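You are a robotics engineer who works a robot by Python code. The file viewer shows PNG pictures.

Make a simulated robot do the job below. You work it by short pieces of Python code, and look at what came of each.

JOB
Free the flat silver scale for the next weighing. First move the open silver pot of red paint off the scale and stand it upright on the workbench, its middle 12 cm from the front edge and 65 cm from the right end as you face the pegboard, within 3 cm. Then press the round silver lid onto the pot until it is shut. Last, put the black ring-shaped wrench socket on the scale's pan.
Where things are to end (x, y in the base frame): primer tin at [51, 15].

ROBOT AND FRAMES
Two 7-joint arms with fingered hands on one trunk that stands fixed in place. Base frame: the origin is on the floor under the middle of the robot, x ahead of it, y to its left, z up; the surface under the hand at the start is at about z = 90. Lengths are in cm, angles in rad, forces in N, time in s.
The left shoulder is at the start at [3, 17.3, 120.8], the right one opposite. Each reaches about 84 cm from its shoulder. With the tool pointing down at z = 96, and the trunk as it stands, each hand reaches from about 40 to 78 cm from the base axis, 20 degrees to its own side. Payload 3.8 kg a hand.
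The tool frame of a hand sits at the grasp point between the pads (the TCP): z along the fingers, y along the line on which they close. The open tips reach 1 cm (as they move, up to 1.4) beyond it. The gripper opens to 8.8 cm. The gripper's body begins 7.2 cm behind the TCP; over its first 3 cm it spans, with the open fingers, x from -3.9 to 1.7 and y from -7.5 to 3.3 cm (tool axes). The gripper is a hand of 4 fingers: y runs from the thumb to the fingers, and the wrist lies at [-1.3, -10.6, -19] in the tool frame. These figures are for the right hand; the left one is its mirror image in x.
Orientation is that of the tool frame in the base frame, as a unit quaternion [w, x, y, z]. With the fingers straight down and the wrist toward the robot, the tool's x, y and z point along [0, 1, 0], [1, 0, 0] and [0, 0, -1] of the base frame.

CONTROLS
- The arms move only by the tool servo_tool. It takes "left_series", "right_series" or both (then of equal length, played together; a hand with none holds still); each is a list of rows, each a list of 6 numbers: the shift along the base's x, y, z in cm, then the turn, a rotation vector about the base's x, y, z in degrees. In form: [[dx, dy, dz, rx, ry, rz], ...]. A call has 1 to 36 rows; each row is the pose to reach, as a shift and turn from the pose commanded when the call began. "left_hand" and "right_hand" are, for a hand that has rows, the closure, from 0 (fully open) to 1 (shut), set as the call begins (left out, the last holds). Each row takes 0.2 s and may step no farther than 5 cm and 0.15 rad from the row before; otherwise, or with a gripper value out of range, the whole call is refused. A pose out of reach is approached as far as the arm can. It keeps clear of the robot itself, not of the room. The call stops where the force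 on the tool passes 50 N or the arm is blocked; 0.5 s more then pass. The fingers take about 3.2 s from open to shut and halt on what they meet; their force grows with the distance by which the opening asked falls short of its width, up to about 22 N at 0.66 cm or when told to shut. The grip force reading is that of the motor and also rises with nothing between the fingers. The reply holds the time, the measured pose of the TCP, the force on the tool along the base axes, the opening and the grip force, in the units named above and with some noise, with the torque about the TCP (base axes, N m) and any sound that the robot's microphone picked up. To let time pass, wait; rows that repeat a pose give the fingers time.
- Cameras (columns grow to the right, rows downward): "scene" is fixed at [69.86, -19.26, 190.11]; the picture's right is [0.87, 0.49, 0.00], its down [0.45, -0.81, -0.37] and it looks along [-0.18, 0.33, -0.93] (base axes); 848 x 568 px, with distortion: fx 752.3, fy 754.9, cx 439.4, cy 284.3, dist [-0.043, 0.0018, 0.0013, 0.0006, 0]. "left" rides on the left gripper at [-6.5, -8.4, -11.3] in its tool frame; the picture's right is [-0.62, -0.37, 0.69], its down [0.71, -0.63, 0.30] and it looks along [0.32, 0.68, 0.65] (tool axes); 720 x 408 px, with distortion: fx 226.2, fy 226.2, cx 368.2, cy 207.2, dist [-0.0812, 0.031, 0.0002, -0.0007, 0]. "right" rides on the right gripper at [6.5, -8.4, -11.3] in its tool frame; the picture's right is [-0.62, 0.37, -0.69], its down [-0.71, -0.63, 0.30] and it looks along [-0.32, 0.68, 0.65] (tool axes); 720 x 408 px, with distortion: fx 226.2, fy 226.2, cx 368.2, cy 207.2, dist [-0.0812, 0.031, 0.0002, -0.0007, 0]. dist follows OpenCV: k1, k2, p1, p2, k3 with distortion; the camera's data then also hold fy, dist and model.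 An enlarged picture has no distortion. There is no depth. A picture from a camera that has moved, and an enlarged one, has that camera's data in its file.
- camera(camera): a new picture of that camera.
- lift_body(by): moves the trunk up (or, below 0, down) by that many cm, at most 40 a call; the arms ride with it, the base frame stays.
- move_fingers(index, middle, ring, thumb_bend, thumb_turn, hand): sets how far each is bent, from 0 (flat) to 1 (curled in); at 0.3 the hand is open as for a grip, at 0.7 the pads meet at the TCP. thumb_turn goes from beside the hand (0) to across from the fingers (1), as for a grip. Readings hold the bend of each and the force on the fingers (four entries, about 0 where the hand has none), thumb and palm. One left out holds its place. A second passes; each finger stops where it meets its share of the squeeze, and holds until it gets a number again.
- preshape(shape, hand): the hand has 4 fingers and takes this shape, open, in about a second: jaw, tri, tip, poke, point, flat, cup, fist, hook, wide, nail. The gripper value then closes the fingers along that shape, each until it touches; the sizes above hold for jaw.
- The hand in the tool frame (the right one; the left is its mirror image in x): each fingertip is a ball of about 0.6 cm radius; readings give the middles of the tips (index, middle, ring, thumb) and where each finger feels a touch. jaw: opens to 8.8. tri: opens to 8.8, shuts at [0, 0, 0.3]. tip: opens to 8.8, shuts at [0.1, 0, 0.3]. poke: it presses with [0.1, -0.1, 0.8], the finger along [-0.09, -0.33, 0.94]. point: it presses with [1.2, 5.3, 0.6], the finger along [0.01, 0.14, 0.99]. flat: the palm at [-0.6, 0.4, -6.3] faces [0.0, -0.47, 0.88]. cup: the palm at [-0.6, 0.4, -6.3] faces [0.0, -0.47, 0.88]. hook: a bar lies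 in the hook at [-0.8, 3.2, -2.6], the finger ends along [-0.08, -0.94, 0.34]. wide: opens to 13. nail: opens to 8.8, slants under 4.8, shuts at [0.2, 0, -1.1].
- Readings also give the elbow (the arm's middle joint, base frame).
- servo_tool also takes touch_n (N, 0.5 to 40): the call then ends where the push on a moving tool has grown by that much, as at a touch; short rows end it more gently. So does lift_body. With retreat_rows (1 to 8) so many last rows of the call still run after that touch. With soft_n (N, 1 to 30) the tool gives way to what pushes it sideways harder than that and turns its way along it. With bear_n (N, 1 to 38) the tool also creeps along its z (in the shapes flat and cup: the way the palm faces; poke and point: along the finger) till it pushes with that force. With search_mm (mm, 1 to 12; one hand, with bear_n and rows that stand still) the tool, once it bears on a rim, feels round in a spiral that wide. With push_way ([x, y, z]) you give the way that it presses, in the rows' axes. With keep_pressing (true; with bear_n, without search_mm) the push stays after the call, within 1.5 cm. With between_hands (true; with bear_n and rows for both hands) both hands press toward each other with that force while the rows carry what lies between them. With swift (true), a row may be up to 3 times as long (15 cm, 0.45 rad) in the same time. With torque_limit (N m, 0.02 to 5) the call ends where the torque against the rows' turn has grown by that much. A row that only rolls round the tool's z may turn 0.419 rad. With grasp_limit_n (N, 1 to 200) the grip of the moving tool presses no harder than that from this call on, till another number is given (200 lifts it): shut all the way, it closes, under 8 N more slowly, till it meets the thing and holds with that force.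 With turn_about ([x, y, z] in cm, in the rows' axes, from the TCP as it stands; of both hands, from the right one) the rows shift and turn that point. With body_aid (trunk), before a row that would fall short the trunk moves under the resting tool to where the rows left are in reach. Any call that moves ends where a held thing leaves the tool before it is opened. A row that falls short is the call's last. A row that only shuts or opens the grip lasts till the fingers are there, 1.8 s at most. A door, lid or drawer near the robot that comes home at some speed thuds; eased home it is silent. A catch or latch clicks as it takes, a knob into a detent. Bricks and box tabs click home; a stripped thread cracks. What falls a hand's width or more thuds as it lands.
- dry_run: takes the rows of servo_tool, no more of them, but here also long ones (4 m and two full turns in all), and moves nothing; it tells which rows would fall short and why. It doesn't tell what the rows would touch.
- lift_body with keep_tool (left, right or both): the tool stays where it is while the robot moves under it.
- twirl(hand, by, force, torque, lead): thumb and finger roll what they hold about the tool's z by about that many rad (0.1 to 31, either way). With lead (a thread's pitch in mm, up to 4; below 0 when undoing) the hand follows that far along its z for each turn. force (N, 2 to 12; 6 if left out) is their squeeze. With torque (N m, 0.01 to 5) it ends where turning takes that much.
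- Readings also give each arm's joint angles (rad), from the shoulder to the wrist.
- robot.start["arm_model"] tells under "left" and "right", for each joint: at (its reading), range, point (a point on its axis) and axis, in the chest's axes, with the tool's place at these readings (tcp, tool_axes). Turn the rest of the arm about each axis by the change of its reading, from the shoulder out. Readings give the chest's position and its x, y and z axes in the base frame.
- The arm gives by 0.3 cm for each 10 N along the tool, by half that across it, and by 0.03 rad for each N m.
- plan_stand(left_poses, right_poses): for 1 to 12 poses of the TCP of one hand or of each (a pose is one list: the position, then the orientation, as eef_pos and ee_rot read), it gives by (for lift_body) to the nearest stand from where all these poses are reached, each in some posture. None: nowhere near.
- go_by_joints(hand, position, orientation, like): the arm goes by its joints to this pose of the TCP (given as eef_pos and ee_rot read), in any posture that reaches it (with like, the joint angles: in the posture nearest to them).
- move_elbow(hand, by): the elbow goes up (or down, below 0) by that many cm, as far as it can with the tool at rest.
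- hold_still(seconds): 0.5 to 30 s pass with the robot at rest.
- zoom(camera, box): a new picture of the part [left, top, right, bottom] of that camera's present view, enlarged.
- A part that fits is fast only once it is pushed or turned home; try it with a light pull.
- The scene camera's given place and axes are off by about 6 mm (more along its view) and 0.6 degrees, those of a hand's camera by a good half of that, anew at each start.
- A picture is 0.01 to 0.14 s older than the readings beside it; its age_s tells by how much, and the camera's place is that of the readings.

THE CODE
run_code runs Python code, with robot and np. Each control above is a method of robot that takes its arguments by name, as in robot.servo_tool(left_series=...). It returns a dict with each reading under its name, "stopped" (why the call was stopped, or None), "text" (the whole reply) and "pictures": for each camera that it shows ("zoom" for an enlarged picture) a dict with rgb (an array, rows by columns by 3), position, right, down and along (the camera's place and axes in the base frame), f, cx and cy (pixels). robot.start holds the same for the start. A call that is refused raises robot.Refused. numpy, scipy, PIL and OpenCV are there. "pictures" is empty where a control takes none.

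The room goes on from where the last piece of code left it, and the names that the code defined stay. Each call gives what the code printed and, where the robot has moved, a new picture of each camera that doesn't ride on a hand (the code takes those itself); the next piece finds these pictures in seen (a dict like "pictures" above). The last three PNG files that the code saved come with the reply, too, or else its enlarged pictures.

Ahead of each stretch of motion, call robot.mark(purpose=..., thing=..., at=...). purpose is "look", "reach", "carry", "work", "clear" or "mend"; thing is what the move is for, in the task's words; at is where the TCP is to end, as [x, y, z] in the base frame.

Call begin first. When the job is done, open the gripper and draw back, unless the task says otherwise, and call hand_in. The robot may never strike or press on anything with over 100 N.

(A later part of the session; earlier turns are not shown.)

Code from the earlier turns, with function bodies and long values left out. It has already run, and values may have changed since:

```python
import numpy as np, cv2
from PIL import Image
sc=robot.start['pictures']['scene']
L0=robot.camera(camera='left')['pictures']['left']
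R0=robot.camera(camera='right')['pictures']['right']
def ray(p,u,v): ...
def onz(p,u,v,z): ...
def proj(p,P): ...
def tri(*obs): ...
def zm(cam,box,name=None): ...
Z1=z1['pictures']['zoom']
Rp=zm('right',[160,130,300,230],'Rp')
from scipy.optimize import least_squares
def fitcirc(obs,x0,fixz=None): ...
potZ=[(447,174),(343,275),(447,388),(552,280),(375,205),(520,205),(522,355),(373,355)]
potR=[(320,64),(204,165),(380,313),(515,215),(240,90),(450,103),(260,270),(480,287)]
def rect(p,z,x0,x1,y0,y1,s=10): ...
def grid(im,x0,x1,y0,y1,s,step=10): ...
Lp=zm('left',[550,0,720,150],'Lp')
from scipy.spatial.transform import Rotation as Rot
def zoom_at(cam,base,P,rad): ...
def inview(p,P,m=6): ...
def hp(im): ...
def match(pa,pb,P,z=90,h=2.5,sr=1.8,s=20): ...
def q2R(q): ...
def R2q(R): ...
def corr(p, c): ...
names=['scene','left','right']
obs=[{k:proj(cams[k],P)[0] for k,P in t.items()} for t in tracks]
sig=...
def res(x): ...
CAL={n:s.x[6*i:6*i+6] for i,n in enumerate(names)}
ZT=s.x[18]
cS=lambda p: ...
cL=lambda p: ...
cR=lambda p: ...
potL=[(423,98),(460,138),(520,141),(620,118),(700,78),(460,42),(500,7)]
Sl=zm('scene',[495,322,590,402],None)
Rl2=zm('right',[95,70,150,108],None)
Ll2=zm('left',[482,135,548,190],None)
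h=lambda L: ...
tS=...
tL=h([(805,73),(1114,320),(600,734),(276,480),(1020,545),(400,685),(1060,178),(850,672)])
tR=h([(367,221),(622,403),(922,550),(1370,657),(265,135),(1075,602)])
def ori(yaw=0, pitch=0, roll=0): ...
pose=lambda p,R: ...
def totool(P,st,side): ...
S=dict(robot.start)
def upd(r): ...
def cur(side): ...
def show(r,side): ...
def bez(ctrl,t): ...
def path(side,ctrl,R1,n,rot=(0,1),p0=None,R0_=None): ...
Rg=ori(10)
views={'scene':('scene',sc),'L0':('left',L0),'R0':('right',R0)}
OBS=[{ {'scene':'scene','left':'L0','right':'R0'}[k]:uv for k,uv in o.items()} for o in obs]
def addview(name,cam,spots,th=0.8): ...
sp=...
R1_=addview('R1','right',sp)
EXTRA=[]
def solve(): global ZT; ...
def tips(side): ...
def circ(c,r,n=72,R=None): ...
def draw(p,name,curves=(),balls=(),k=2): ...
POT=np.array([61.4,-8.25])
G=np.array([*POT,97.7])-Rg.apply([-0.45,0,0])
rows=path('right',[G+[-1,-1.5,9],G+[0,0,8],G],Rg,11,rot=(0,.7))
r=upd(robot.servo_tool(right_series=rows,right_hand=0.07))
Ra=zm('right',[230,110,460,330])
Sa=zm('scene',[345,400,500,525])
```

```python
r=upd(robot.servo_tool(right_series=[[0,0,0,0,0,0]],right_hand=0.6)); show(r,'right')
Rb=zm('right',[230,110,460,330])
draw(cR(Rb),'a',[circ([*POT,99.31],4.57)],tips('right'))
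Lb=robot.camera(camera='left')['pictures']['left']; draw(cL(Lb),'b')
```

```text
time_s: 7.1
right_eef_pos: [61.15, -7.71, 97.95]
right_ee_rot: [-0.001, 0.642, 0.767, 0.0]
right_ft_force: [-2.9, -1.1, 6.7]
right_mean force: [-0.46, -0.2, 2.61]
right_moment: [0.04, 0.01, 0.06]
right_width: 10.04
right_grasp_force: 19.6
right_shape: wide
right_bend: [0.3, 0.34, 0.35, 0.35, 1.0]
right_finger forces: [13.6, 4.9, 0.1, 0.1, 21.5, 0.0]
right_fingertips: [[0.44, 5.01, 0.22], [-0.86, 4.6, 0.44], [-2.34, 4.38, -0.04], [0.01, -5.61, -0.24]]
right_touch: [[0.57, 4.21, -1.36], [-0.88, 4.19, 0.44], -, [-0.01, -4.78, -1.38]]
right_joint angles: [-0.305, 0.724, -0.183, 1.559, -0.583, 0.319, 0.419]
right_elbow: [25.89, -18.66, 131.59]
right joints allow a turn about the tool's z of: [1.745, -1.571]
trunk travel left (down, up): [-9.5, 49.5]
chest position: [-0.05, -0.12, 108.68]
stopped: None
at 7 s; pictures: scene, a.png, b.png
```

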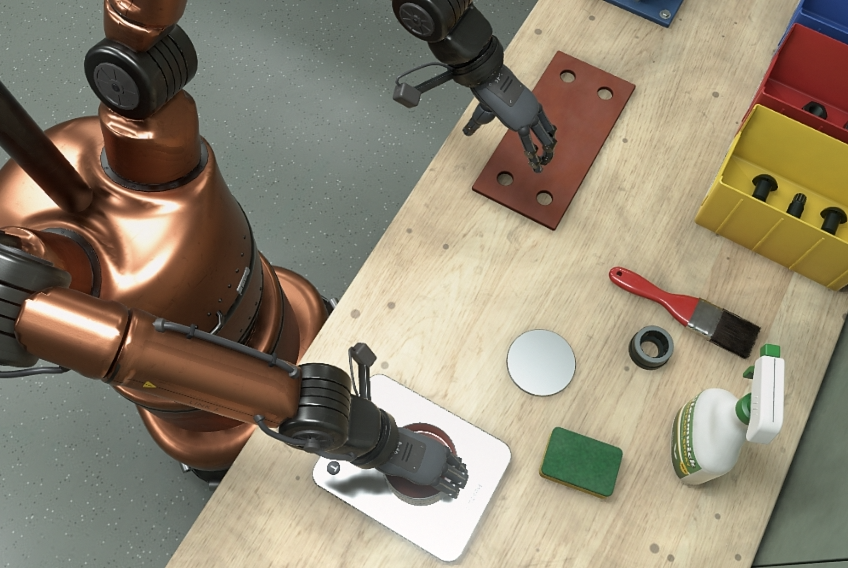

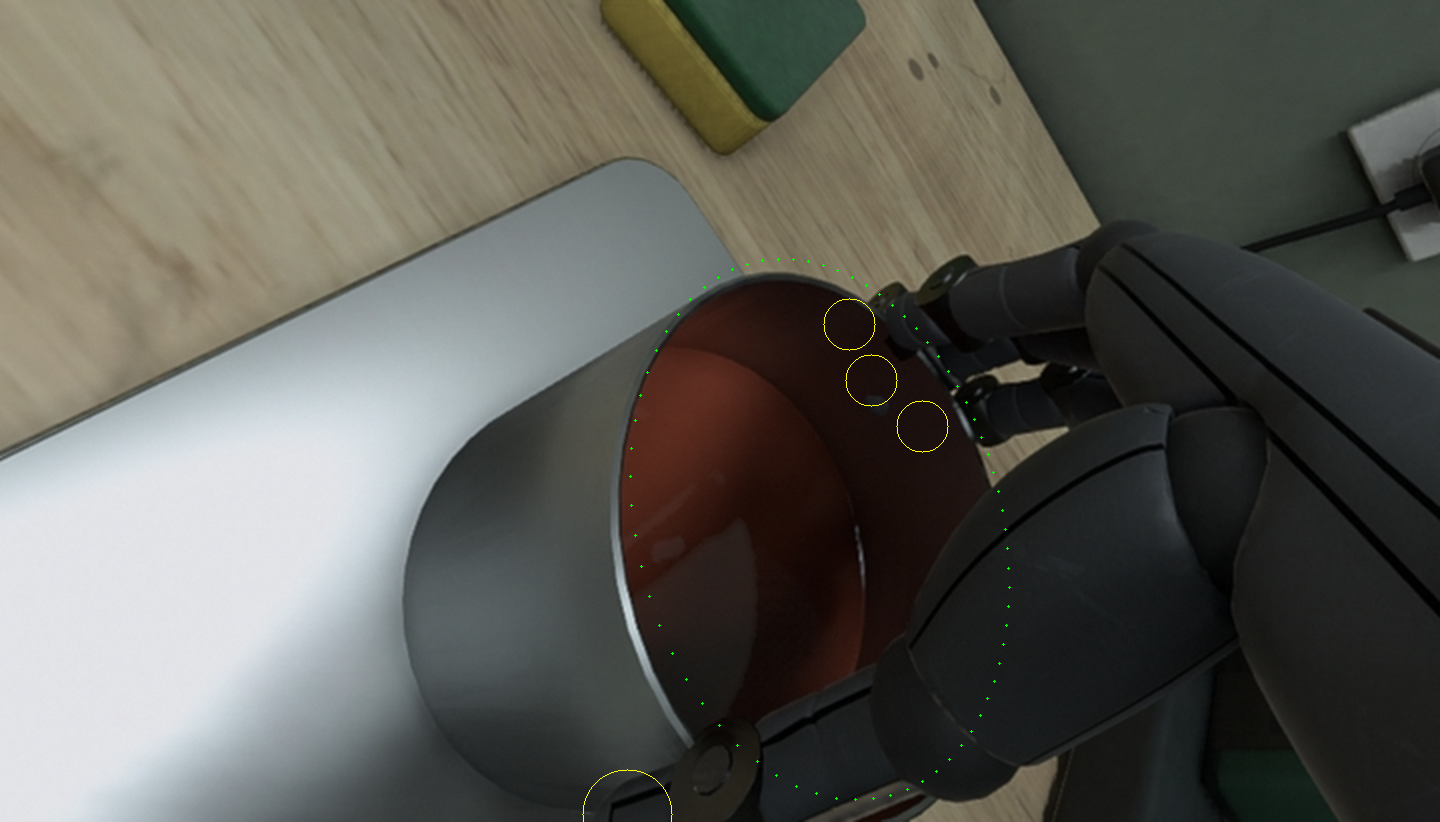

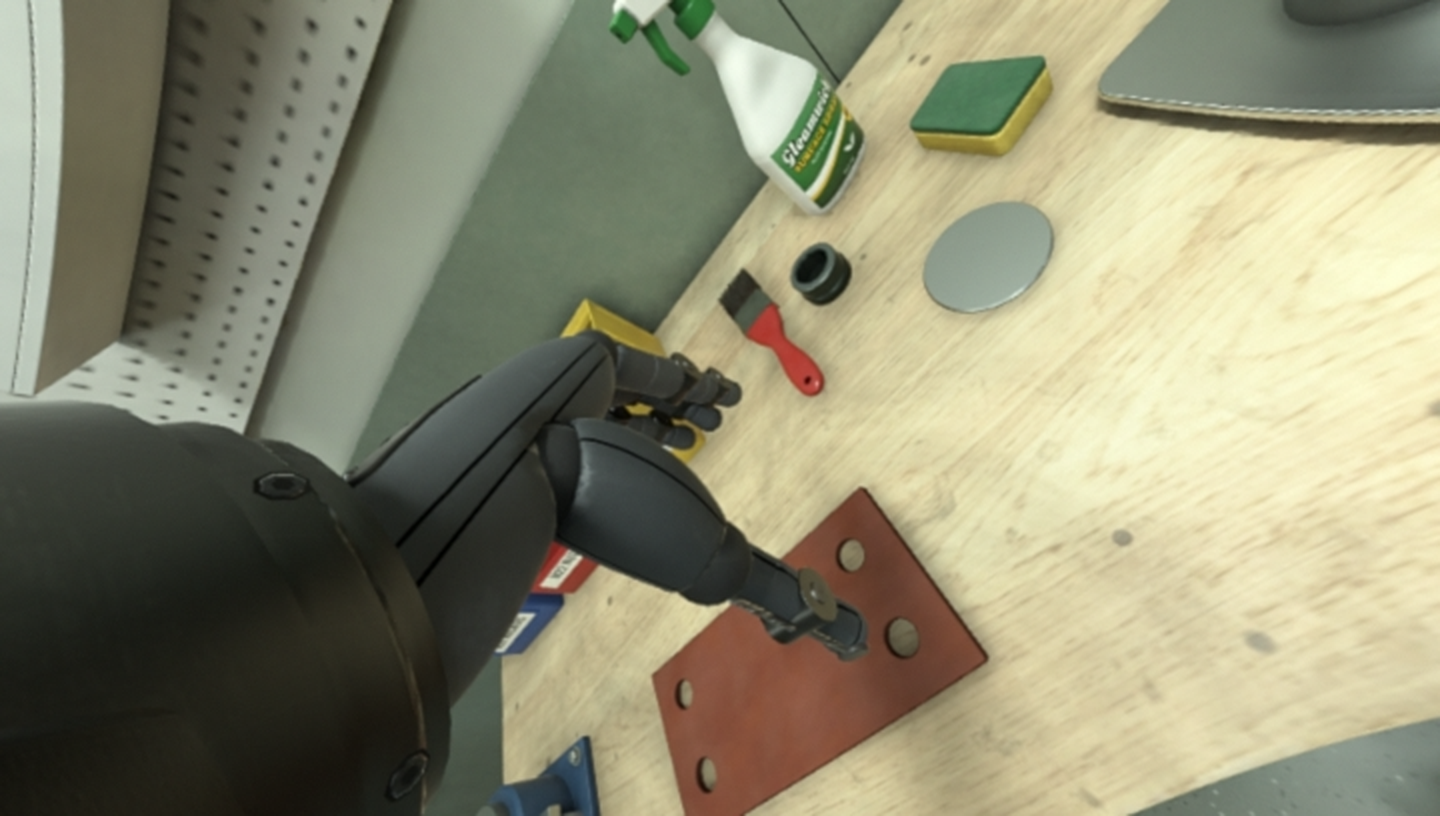

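```python
Rp_=ori(28)
GP=np.array([51,15,96.0])-Rp_.apply([-0.5,-0.3,0])
robot.mark(purpose='carry',thing='open silver pot of red paint',at=GP.tolist())
r=upd(robot.servo_tool(right_series=[[0,0,z,0,0,0] for z in (0.3,0.8,1.4,1.9,2.2)])); show(r,'right')
Rc=zm('right',[230,110,460,330])
p,R=cur('right')
draw(cR(Rc),'a',[circ(p+R.apply([-0.5,-0.3,-1.37]),4.57),circ(p+R.apply([-0.5,-0.3,6.13]),4.57)],tips('right'))
Lc=zm('left',[540,0,720,100]); draw(cL(Lc),'b',k=1)
```

```text
time_s: 8.6
right_eef_pos: [61.35, -7.89, 99.71]
right_ee_rot: [-0.002, 0.641, 0.767, 0.0]
right_ft_force: [-0.2, -0.4, -4.0]
right_moment: [-0.02, 0.0, 0.04]
right_width: 8.32
right_grasp_force: 22.0
right_shape: wide
right_bend: [0.31, 0.32, 0.35, 0.36, 0.97]
right_finger forces: [20.0, 10.0, 0.4, 0.0, 30.9, 0.0]
right_fingertips: [[0.65, 5.0, 0.12], [-0.93, 4.83, 0.37], [-2.21, 4.52, 0.0], [0.11, -5.17, 0.04]]
right_touch: [[0.73, 4.43, -1.21], [-0.92, 4.46, 0.4], [-2.13, 3.99, 0.03], [0.22, -4.49, -1.19]]
right_joint angles: [-0.3, 0.695, -0.155, 1.538, -0.567, 0.375, 0.393]
right_elbow: [25.32, -19.32, 131.79]
right joints allow a turn about the tool's z of: [1.745, -1.571]
trunk travel left (down, up): [-9.5, 49.5]
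chest position: [0.05, 0.06, 108.76]
stopped: None
at 9 s; pictures: scene, a.png, b.png
```

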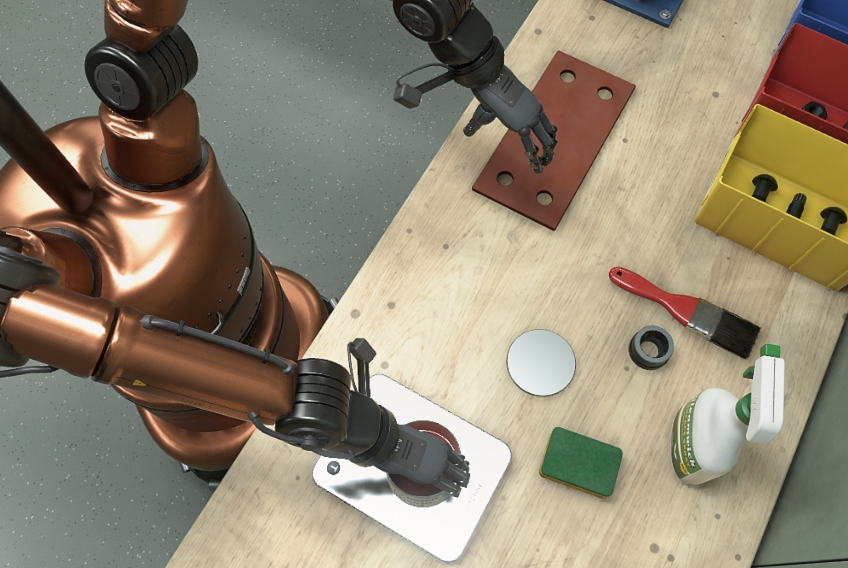

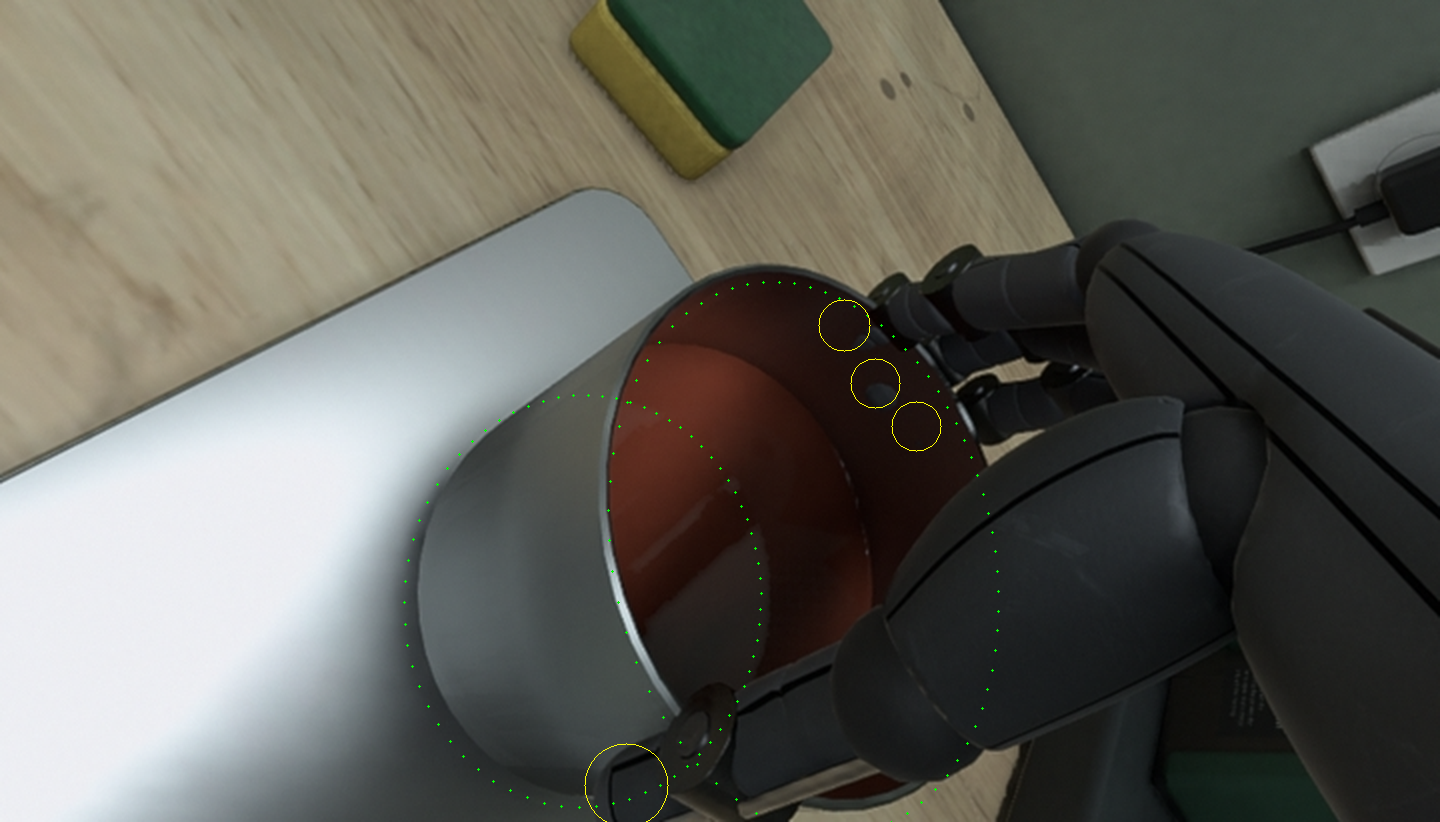

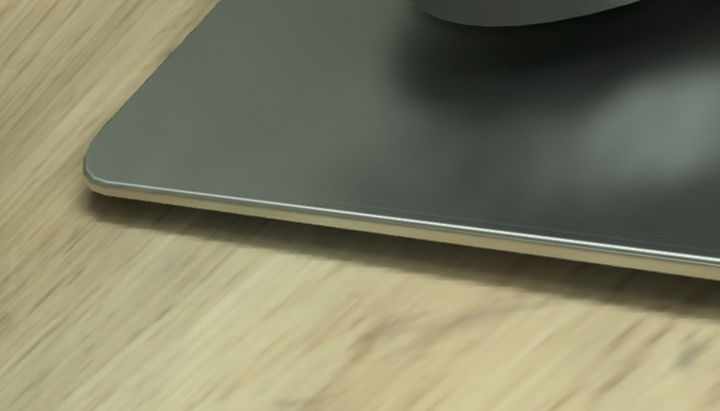

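```python
def planehit(p,uv,c,n):
    o,d=ray(p,*uv); return o+d*((c-o)@n)/(d@n)
def fitcyl(obs,c0,r=4.57,H=7.5):
    # obs: (cam, pts, depth below rim)
    def res(x):
        n=np.array([x[3],x[4],1.]); n/=np.linalg.norm(n); out=[]
        for p,pts,dz in obs:
            c=x[:3]-n*dz
            out+=[np.linalg.norm(planehit(p,uv,c,n)-c)-r for uv in pts]
        return np.array(out)
    s=least_squares(res,np.r_[c0,0,0]); return s.x,np.std(s.fun)
rim=h([(765,264),(700,280),(640,340),(600,470),(608,590),(640,670),(850,290),(980,445),(840,809),(900,797)])
bot=h([(418,590),(440,490),(435,690),(480,757),(550,793)])
x,e=fitcyl([(cR(Rc),rim,0),(cR(Rc),bot,7.5)],p+[0,0,1.3]); print(x[:3],np.degrees(x[3:]),e,R.inv().apply(x[:3]-p))
rim0=h([(795,251),(720,277),(665,345),(640,480),(655,600),(700,698),(880,278),(1005,460)])
bot0=h([(425,575),(450,470),(445,680),(500,750),(580,785)])
x0,e=fitcyl([(cR(Ra),rim0,0),(cR(Ra),bot0,7.5)],[61.4,-8.2,99.3]); print(x0[:3],np.degrees(x0[3:]),e)
n=np.r_[x[3:]-x0[3:],1]; n/=np.linalg.norm(n)
ax=np.cross(n,[0,0,1]); Rfix=Rot.from_rotvec(ax)
Rp_=Rot.from_euler('z',18,degrees=True)*Rfix*R
bot_t=R.inv().apply(x[:3]-7.5*n-p); print('bottom in tool',bot_t)
GP=np.array([51,15,90.0])-Rp_.apply(bot_t); print(GP)
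rows=path('right',[p+[-1,2,2.5],GP+[2,-5,7],GP+[0,0,5.5],GP+[0,0,0.9]],Rp_,18,rot=(0.05,.85))
print(np.array(rows)[:,:3]+p); print(robot.dry_run(right_series=rows)['text'])
```

```text
[ 61.25  -8.11 101.24] [-0.73  3.01] 0.03983616201578389 [-0.19 -0.14 -1.53]
[61.28 -8.18 99.41] [-0.47 -0.41] 0.01704487778033616
bottom in tool [-0.66 -0.17  5.96]
[50.99 15.32 95.99]
[[ 61.28  -7.75  99.86]
 [ 61.05  -7.27 100.19]
 [ 60.64  -6.4  100.58]
 [ 60.08  -5.17 100.95]
 [ 59.37  -3.63 101.28]
 [ 58.55  -1.82 101.55]
 [ 57.63   0.19 101.76]
 [ 56.67   2.35 101.88]
 [ 55.67   4.57 101.91]
 [ 54.68   6.8  101.82]
 [ 53.73   8.95 101.6 ]
 [ 52.86  10.95 101.21]
 [ 52.1   12.71 100.61]
 [ 51.51  14.09  99.75]
 [ 51.15  14.93  98.7 ]
 [ 51.02  15.25  97.73]
 [ 50.99  15.32  97.1 ]
 [ 50.99  15.32  96.89]]
every row is in reach
right fingertips at the last pose, as now bent (base frame): [[55.0, 18.3, 97.0], [55.5, 16.9, 96.6], [55.9, 15.5, 97.0], [46.2, 13.1, 96.9]]
at 9 s; pictures: scene
```

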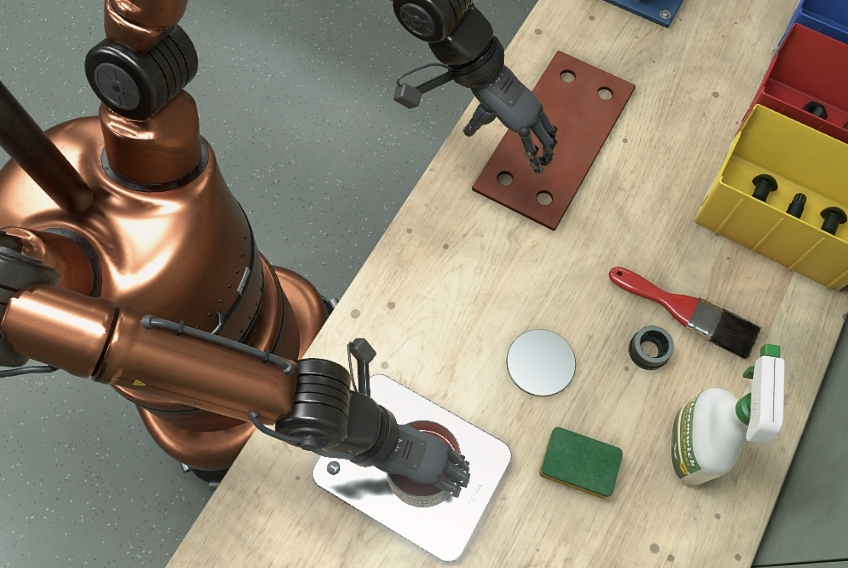

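```python
robot.mark(purpose='carry',thing='open silver pot of red paint',at=GP.tolist())
r=upd(robot.servo_tool(right_series=rows)); show(r,'right')
if r['stopped'] is None and r['right_ft_force'][2]<-1:
    r=upd(robot.servo_tool(right_series=[[0,0,-z,0,0,0] for z in np.arange(0.25,1.6,0.2)],touch_n=4)); show(r,'right')
Rd_=zm('right',[230,110,460,330]); draw(cR(Rd_),'a',[circ([51,15,97.5],4.57),circ([51,15,90],4.57)])
Lb=robot.camera(camera='left')['pictures']['left']; draw(cL(Lb),'b',[circ([51,15,97.5],4.57),circ([51,15,90],4.57)])
```

```text
time_s: 12.7
right_eef_pos: [50.82, 15.58, 96.98]
right_ee_rot: [-0.025, 0.517, 0.856, 0.017]
right_ft_force: [0.1, -0.2, -3.9]
right_moment: [-0.01, 0.0, 0.03]
right_width: 8.31
right_grasp_force: 21.7
right_shape: wide
right_bend: [0.32, 0.32, 0.36, 0.36, 0.96]
right_finger forces: [19.9, 9.2, 1.8, 0.1, 30.8, 0.0]
right_fingertips: [[0.5, 4.89, 0.22], [-0.93, 4.69, 0.44], [-2.28, 4.22, 0.1], [0.1, -5.18, 0.04]]
right_touch: [[0.6, 4.38, -1.26], [-0.96, 4.38, 0.41], [-2.18, 3.9, 0.1], [0.03, -4.57, -1.19]]
right_joint angles: [-0.724, 0.848, -0.188, 1.632, -0.592, 0.25, 0.613]
right_elbow: [23.45, -8.03, 132.63]
right joints allow a turn about the tool's z of: [1.571, -1.745]
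trunk travel left (down, up): [-9.5, 49.5]
chest position: [0.04, 0.07, 108.76]
stopped: None
time_s: 14.4
right_eef_pos: [50.95, 15.54, 96.33]
right_ee_rot: [-0.025, 0.517, 0.856, 0.017]
right_ft_force: [0.5, 0.1, -1.9]
right_moment: [-0.02, 0.05, -0.02]
right_width: 8.37
right_grasp_force: 22.3
right_shape: wide
right_bend: [0.31, 0.32, 0.36, 0.36, 0.96]
right_finger forces: [19.5, 9.0, 2.1, 0.0, 30.6, 0.0]
right_fingertips: [[0.51, 4.99, 0.24], [-0.91, 4.8, 0.48], [-2.28, 4.22, 0.1], [0.11, -5.18, 0.08]]
right_touch: [[0.64, 4.37, -1.09], [-0.97, 4.42, 0.34], [-2.12, 4.02, 0.15], [0.22, -4.48, -1.2]]
right_joint angles: [-0.726, 0.86, -0.199, 1.634, -0.592, 0.234, 0.618]
right_elbow: [23.16, -7.35, 132.27]
right joints allow a turn about the tool's z of: [1.571, -1.745]
trunk travel left (down, up): [-9.5, 49.5]
chest position: [0.02, 0.08, 108.76]
stopped in row 6 (right hand): the force on the tool changed by as much as was asked; the commanded pose now lies on the row's line, as far along as the tool got
stopped: stopped in row 6 (right hand): the force on the tool changed by as much as was asked; the commanded pose now lies on the row's line, as far along as the tool got
at 14 s; pictures: scene, a.png, b.png
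```

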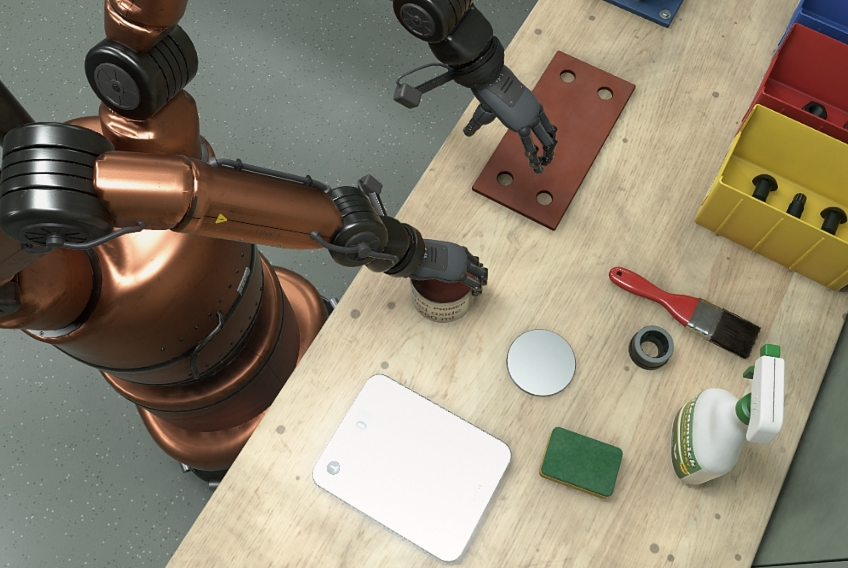

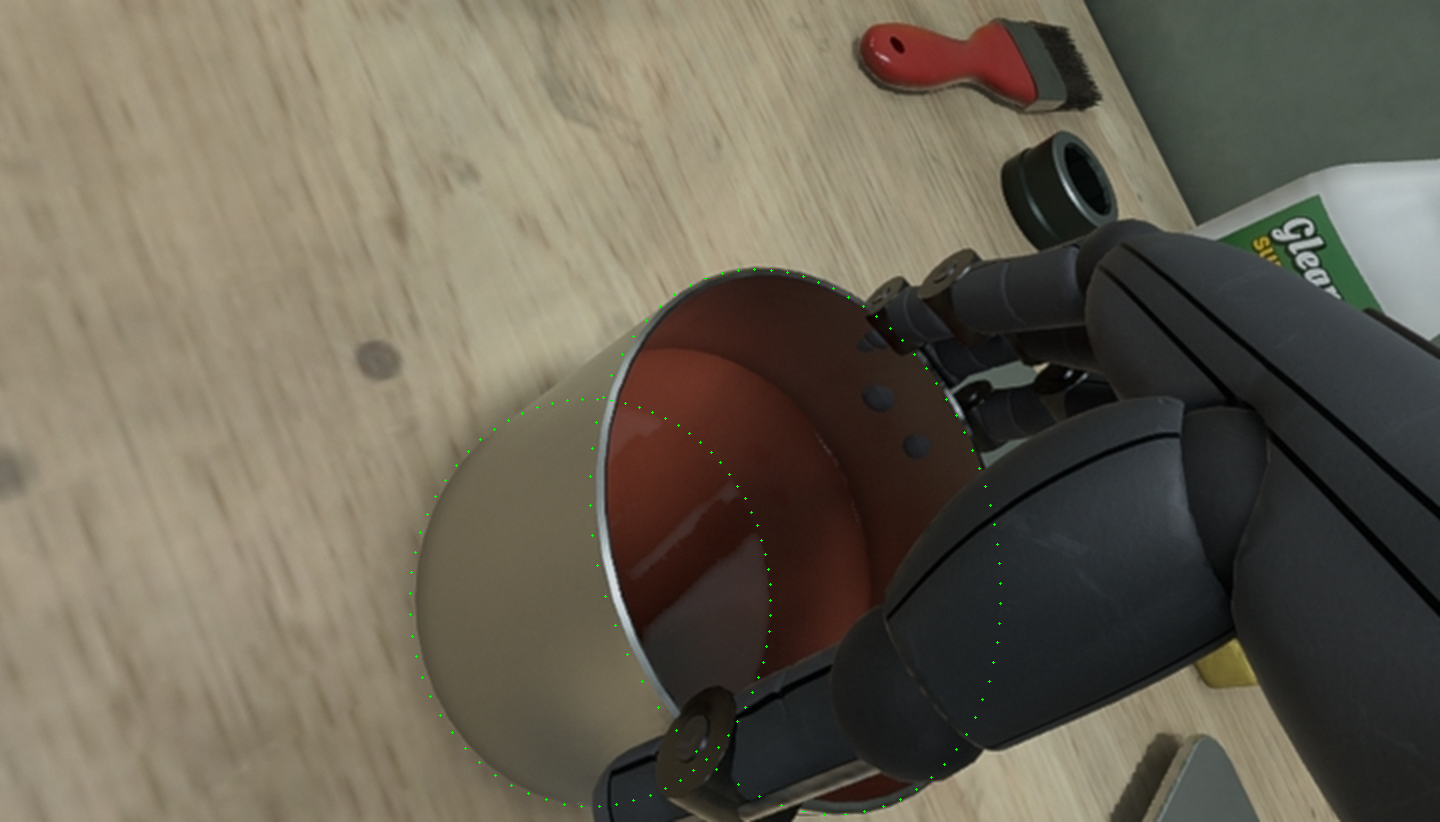

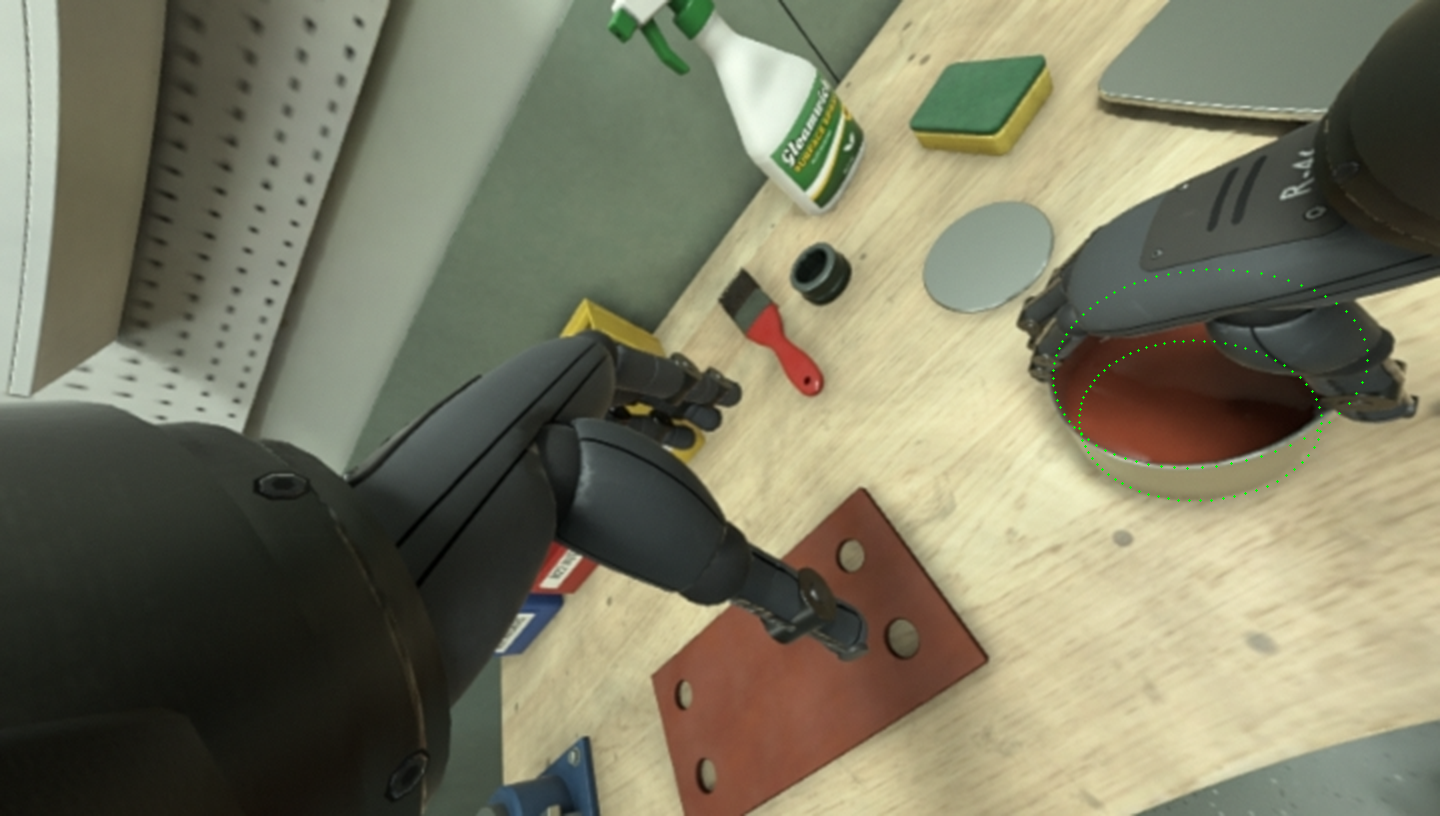

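```python
PK=np.array([44,-24,105.]); Rk=ori(55)
p,R=cur('right')
rows=path('right',[p+[0,0,9],p+[0,-1,11],PK+[1,18,1],PK],Rk,15,rot=(0.25,1))
d=robot.dry_run(right_series=rows); print(d['text']); print((np.array(rows)[:,:3]+p)[:6])
if d['text'].startswith('every'):
    robot.mark(purpose='clear',thing='open silver pot of red paint',at=PK.tolist())
    r=upd(robot.servo_tool(right_series=[[0,0,0,0,0,0]],right_hand=0.08)); show(r,'right')
    if r['right_width']>11 and max(r['right_finger forces'])<1:
        r=upd(robot.servo_tool(right_series=rows)); show(r,'right')
        Rb=robot.camera(camera='right')['pictures']['right']; draw(cR(Rb),'b',[circ([51,15,97.5],4.57),circ([51,15,90],4.57)])
```

```text
every row is in reach
right fingertips at the last pose, as now bent (base frame): [[46.4, -19.7, 104.8], [47.4, -20.7, 104.6], [48.3, -21.9, 104.9], [40.9, -28.3, 104.9]]
[[ 50.95  15.54  96.84]
 [ 50.95  15.5   98.34]
 [ 50.88  15.2  100.74]
 [ 50.52  13.63 103.49]
 [ 49.7   10.21 105.14]
 [ 48.72   5.94 105.8 ]]
time_s: 16.0
right_eef_pos: [50.95, 15.41, 96.29]
right_ee_rot: [-0.025, 0.517, 0.856, 0.017]
right_ft_force: [-0.7, 0.9, 0.2]
right_mean force: [0.2, 0.05, -0.13]
right_moment: [0.01, 0.01, 0.01]
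right_width: 12.07
right_grasp_force: 0.2
right_shape: wide
right_bend: [0.19, 0.19, 0.17, 0.0, 1.0]
right_finger forces: [0.0, 0.0, 0.1, 0.1, 0.1, 0.0]
right_fingertips: [[0.45, 6.53, -0.88], [-0.88, 6.57, -0.71], [-2.34, 6.59, -0.99], [-0.02, -6.63, -0.89]]
right_joint angles: [-0.728, 0.86, -0.201, 1.637, -0.592, 0.23, 0.62]
right_elbow: [23.48, -7.53, 131.95]
right joints allow a turn about the tool's z of: [1.571, -1.745]
trunk travel left (down, up): [-9.5, 49.5]
chest position: [0.02, 0.07, 108.76]
stopped: None
time_s: 19.5
right_eef_pos: [43.91, -24.22, 105.02]
right_ee_rot: [0.002, 0.3, 0.954, 0.002]
right_ft_force: [-0.2, 0.6, -0.6]
right_moment: [0.0, -0.02, -0.02]
right_width: 12.08
right_grasp_force: 0.0
right_shape: wide
right_bend: [0.18, 0.19, 0.17, 0.0, 1.0]
right_finger forces: [0.0, 0.0, 0.0, 0.0, 0.1, 0.1]
right_fingertips: [[0.45, 6.53, -0.88], [-0.88, 6.57, -0.71], [-2.34, 6.59, -0.99], [-0.02, -6.63, -0.89]]
right_joint angles: [0.728, 0.208, 0.517, 1.888, 0.244, 0.78, -1.414]
right_elbow: [11.11, -33.14, 136.38]
right joints allow a turn about the tool's z of: [0.524, -2.443]
trunk travel left (down, up): [-9.5, 49.5]
chest position: [0.02, 0.06, 108.76]
stopped: None
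at 19 s; pictures: scene, b.png
```

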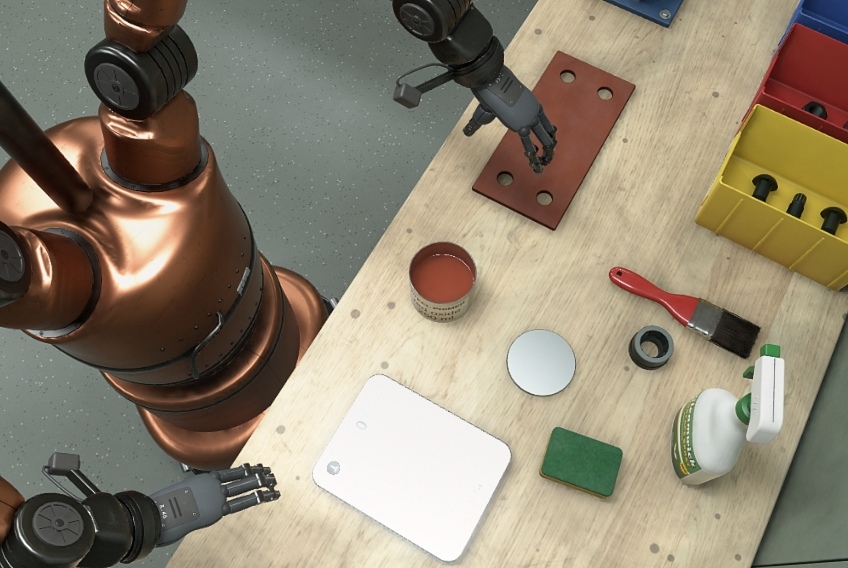

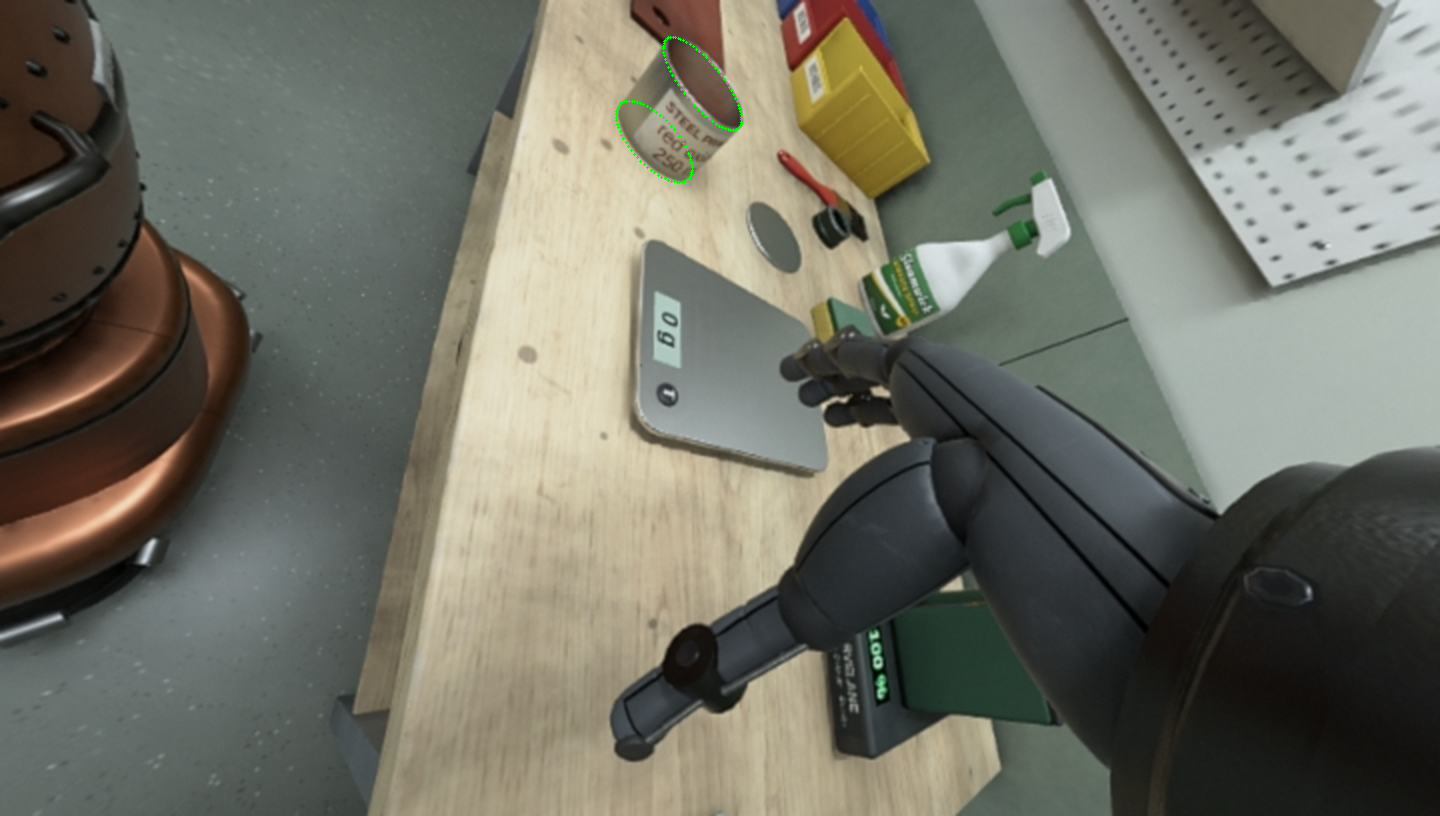

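```python
R2=addview('R2','right',[(58,4),(44,7),(43,-12),(47,3),(44,-16),(62,20),(62,26),(75,14),(44,-3)],th=0.75)
solve()
Sp=zm('scene',[390,235,500,330]); Lp2=zm('left',[515,125,695,255]); Rl3=zm('right',[365,95,410,140]); Rp3=zm('right',[300,10,380,98])
draw(cS(Sp),'a',k=2); draw(cL(Lp2),'b'); draw(cR(Rl3),'c')
```

```text
R2 (44, 7) [0.15 0.05] 0.96
R2 (43, -12) [0.2 0. ] 0.96
R2 (47, 3) [0.2  0.05] 0.88
R2 (62, 20) [0.15 0.1 ] 0.75
R2 (44, -3) [0.2  0.05] 0.93
scene [-0.28 -0.04 -1.02] [ 0.01  0.22 -0.22]
left [-0.33 -0.01  0.07] [-0.07 -0.33 -0.13]
right [-0.21  0.02  0.44] [-0.04 -0.07  0.15]
ZT 90.10694425735056 0.22826980404805067 rms 0.4625258636950039
at 19 s; pictures: a.png, b.png, c.png
```

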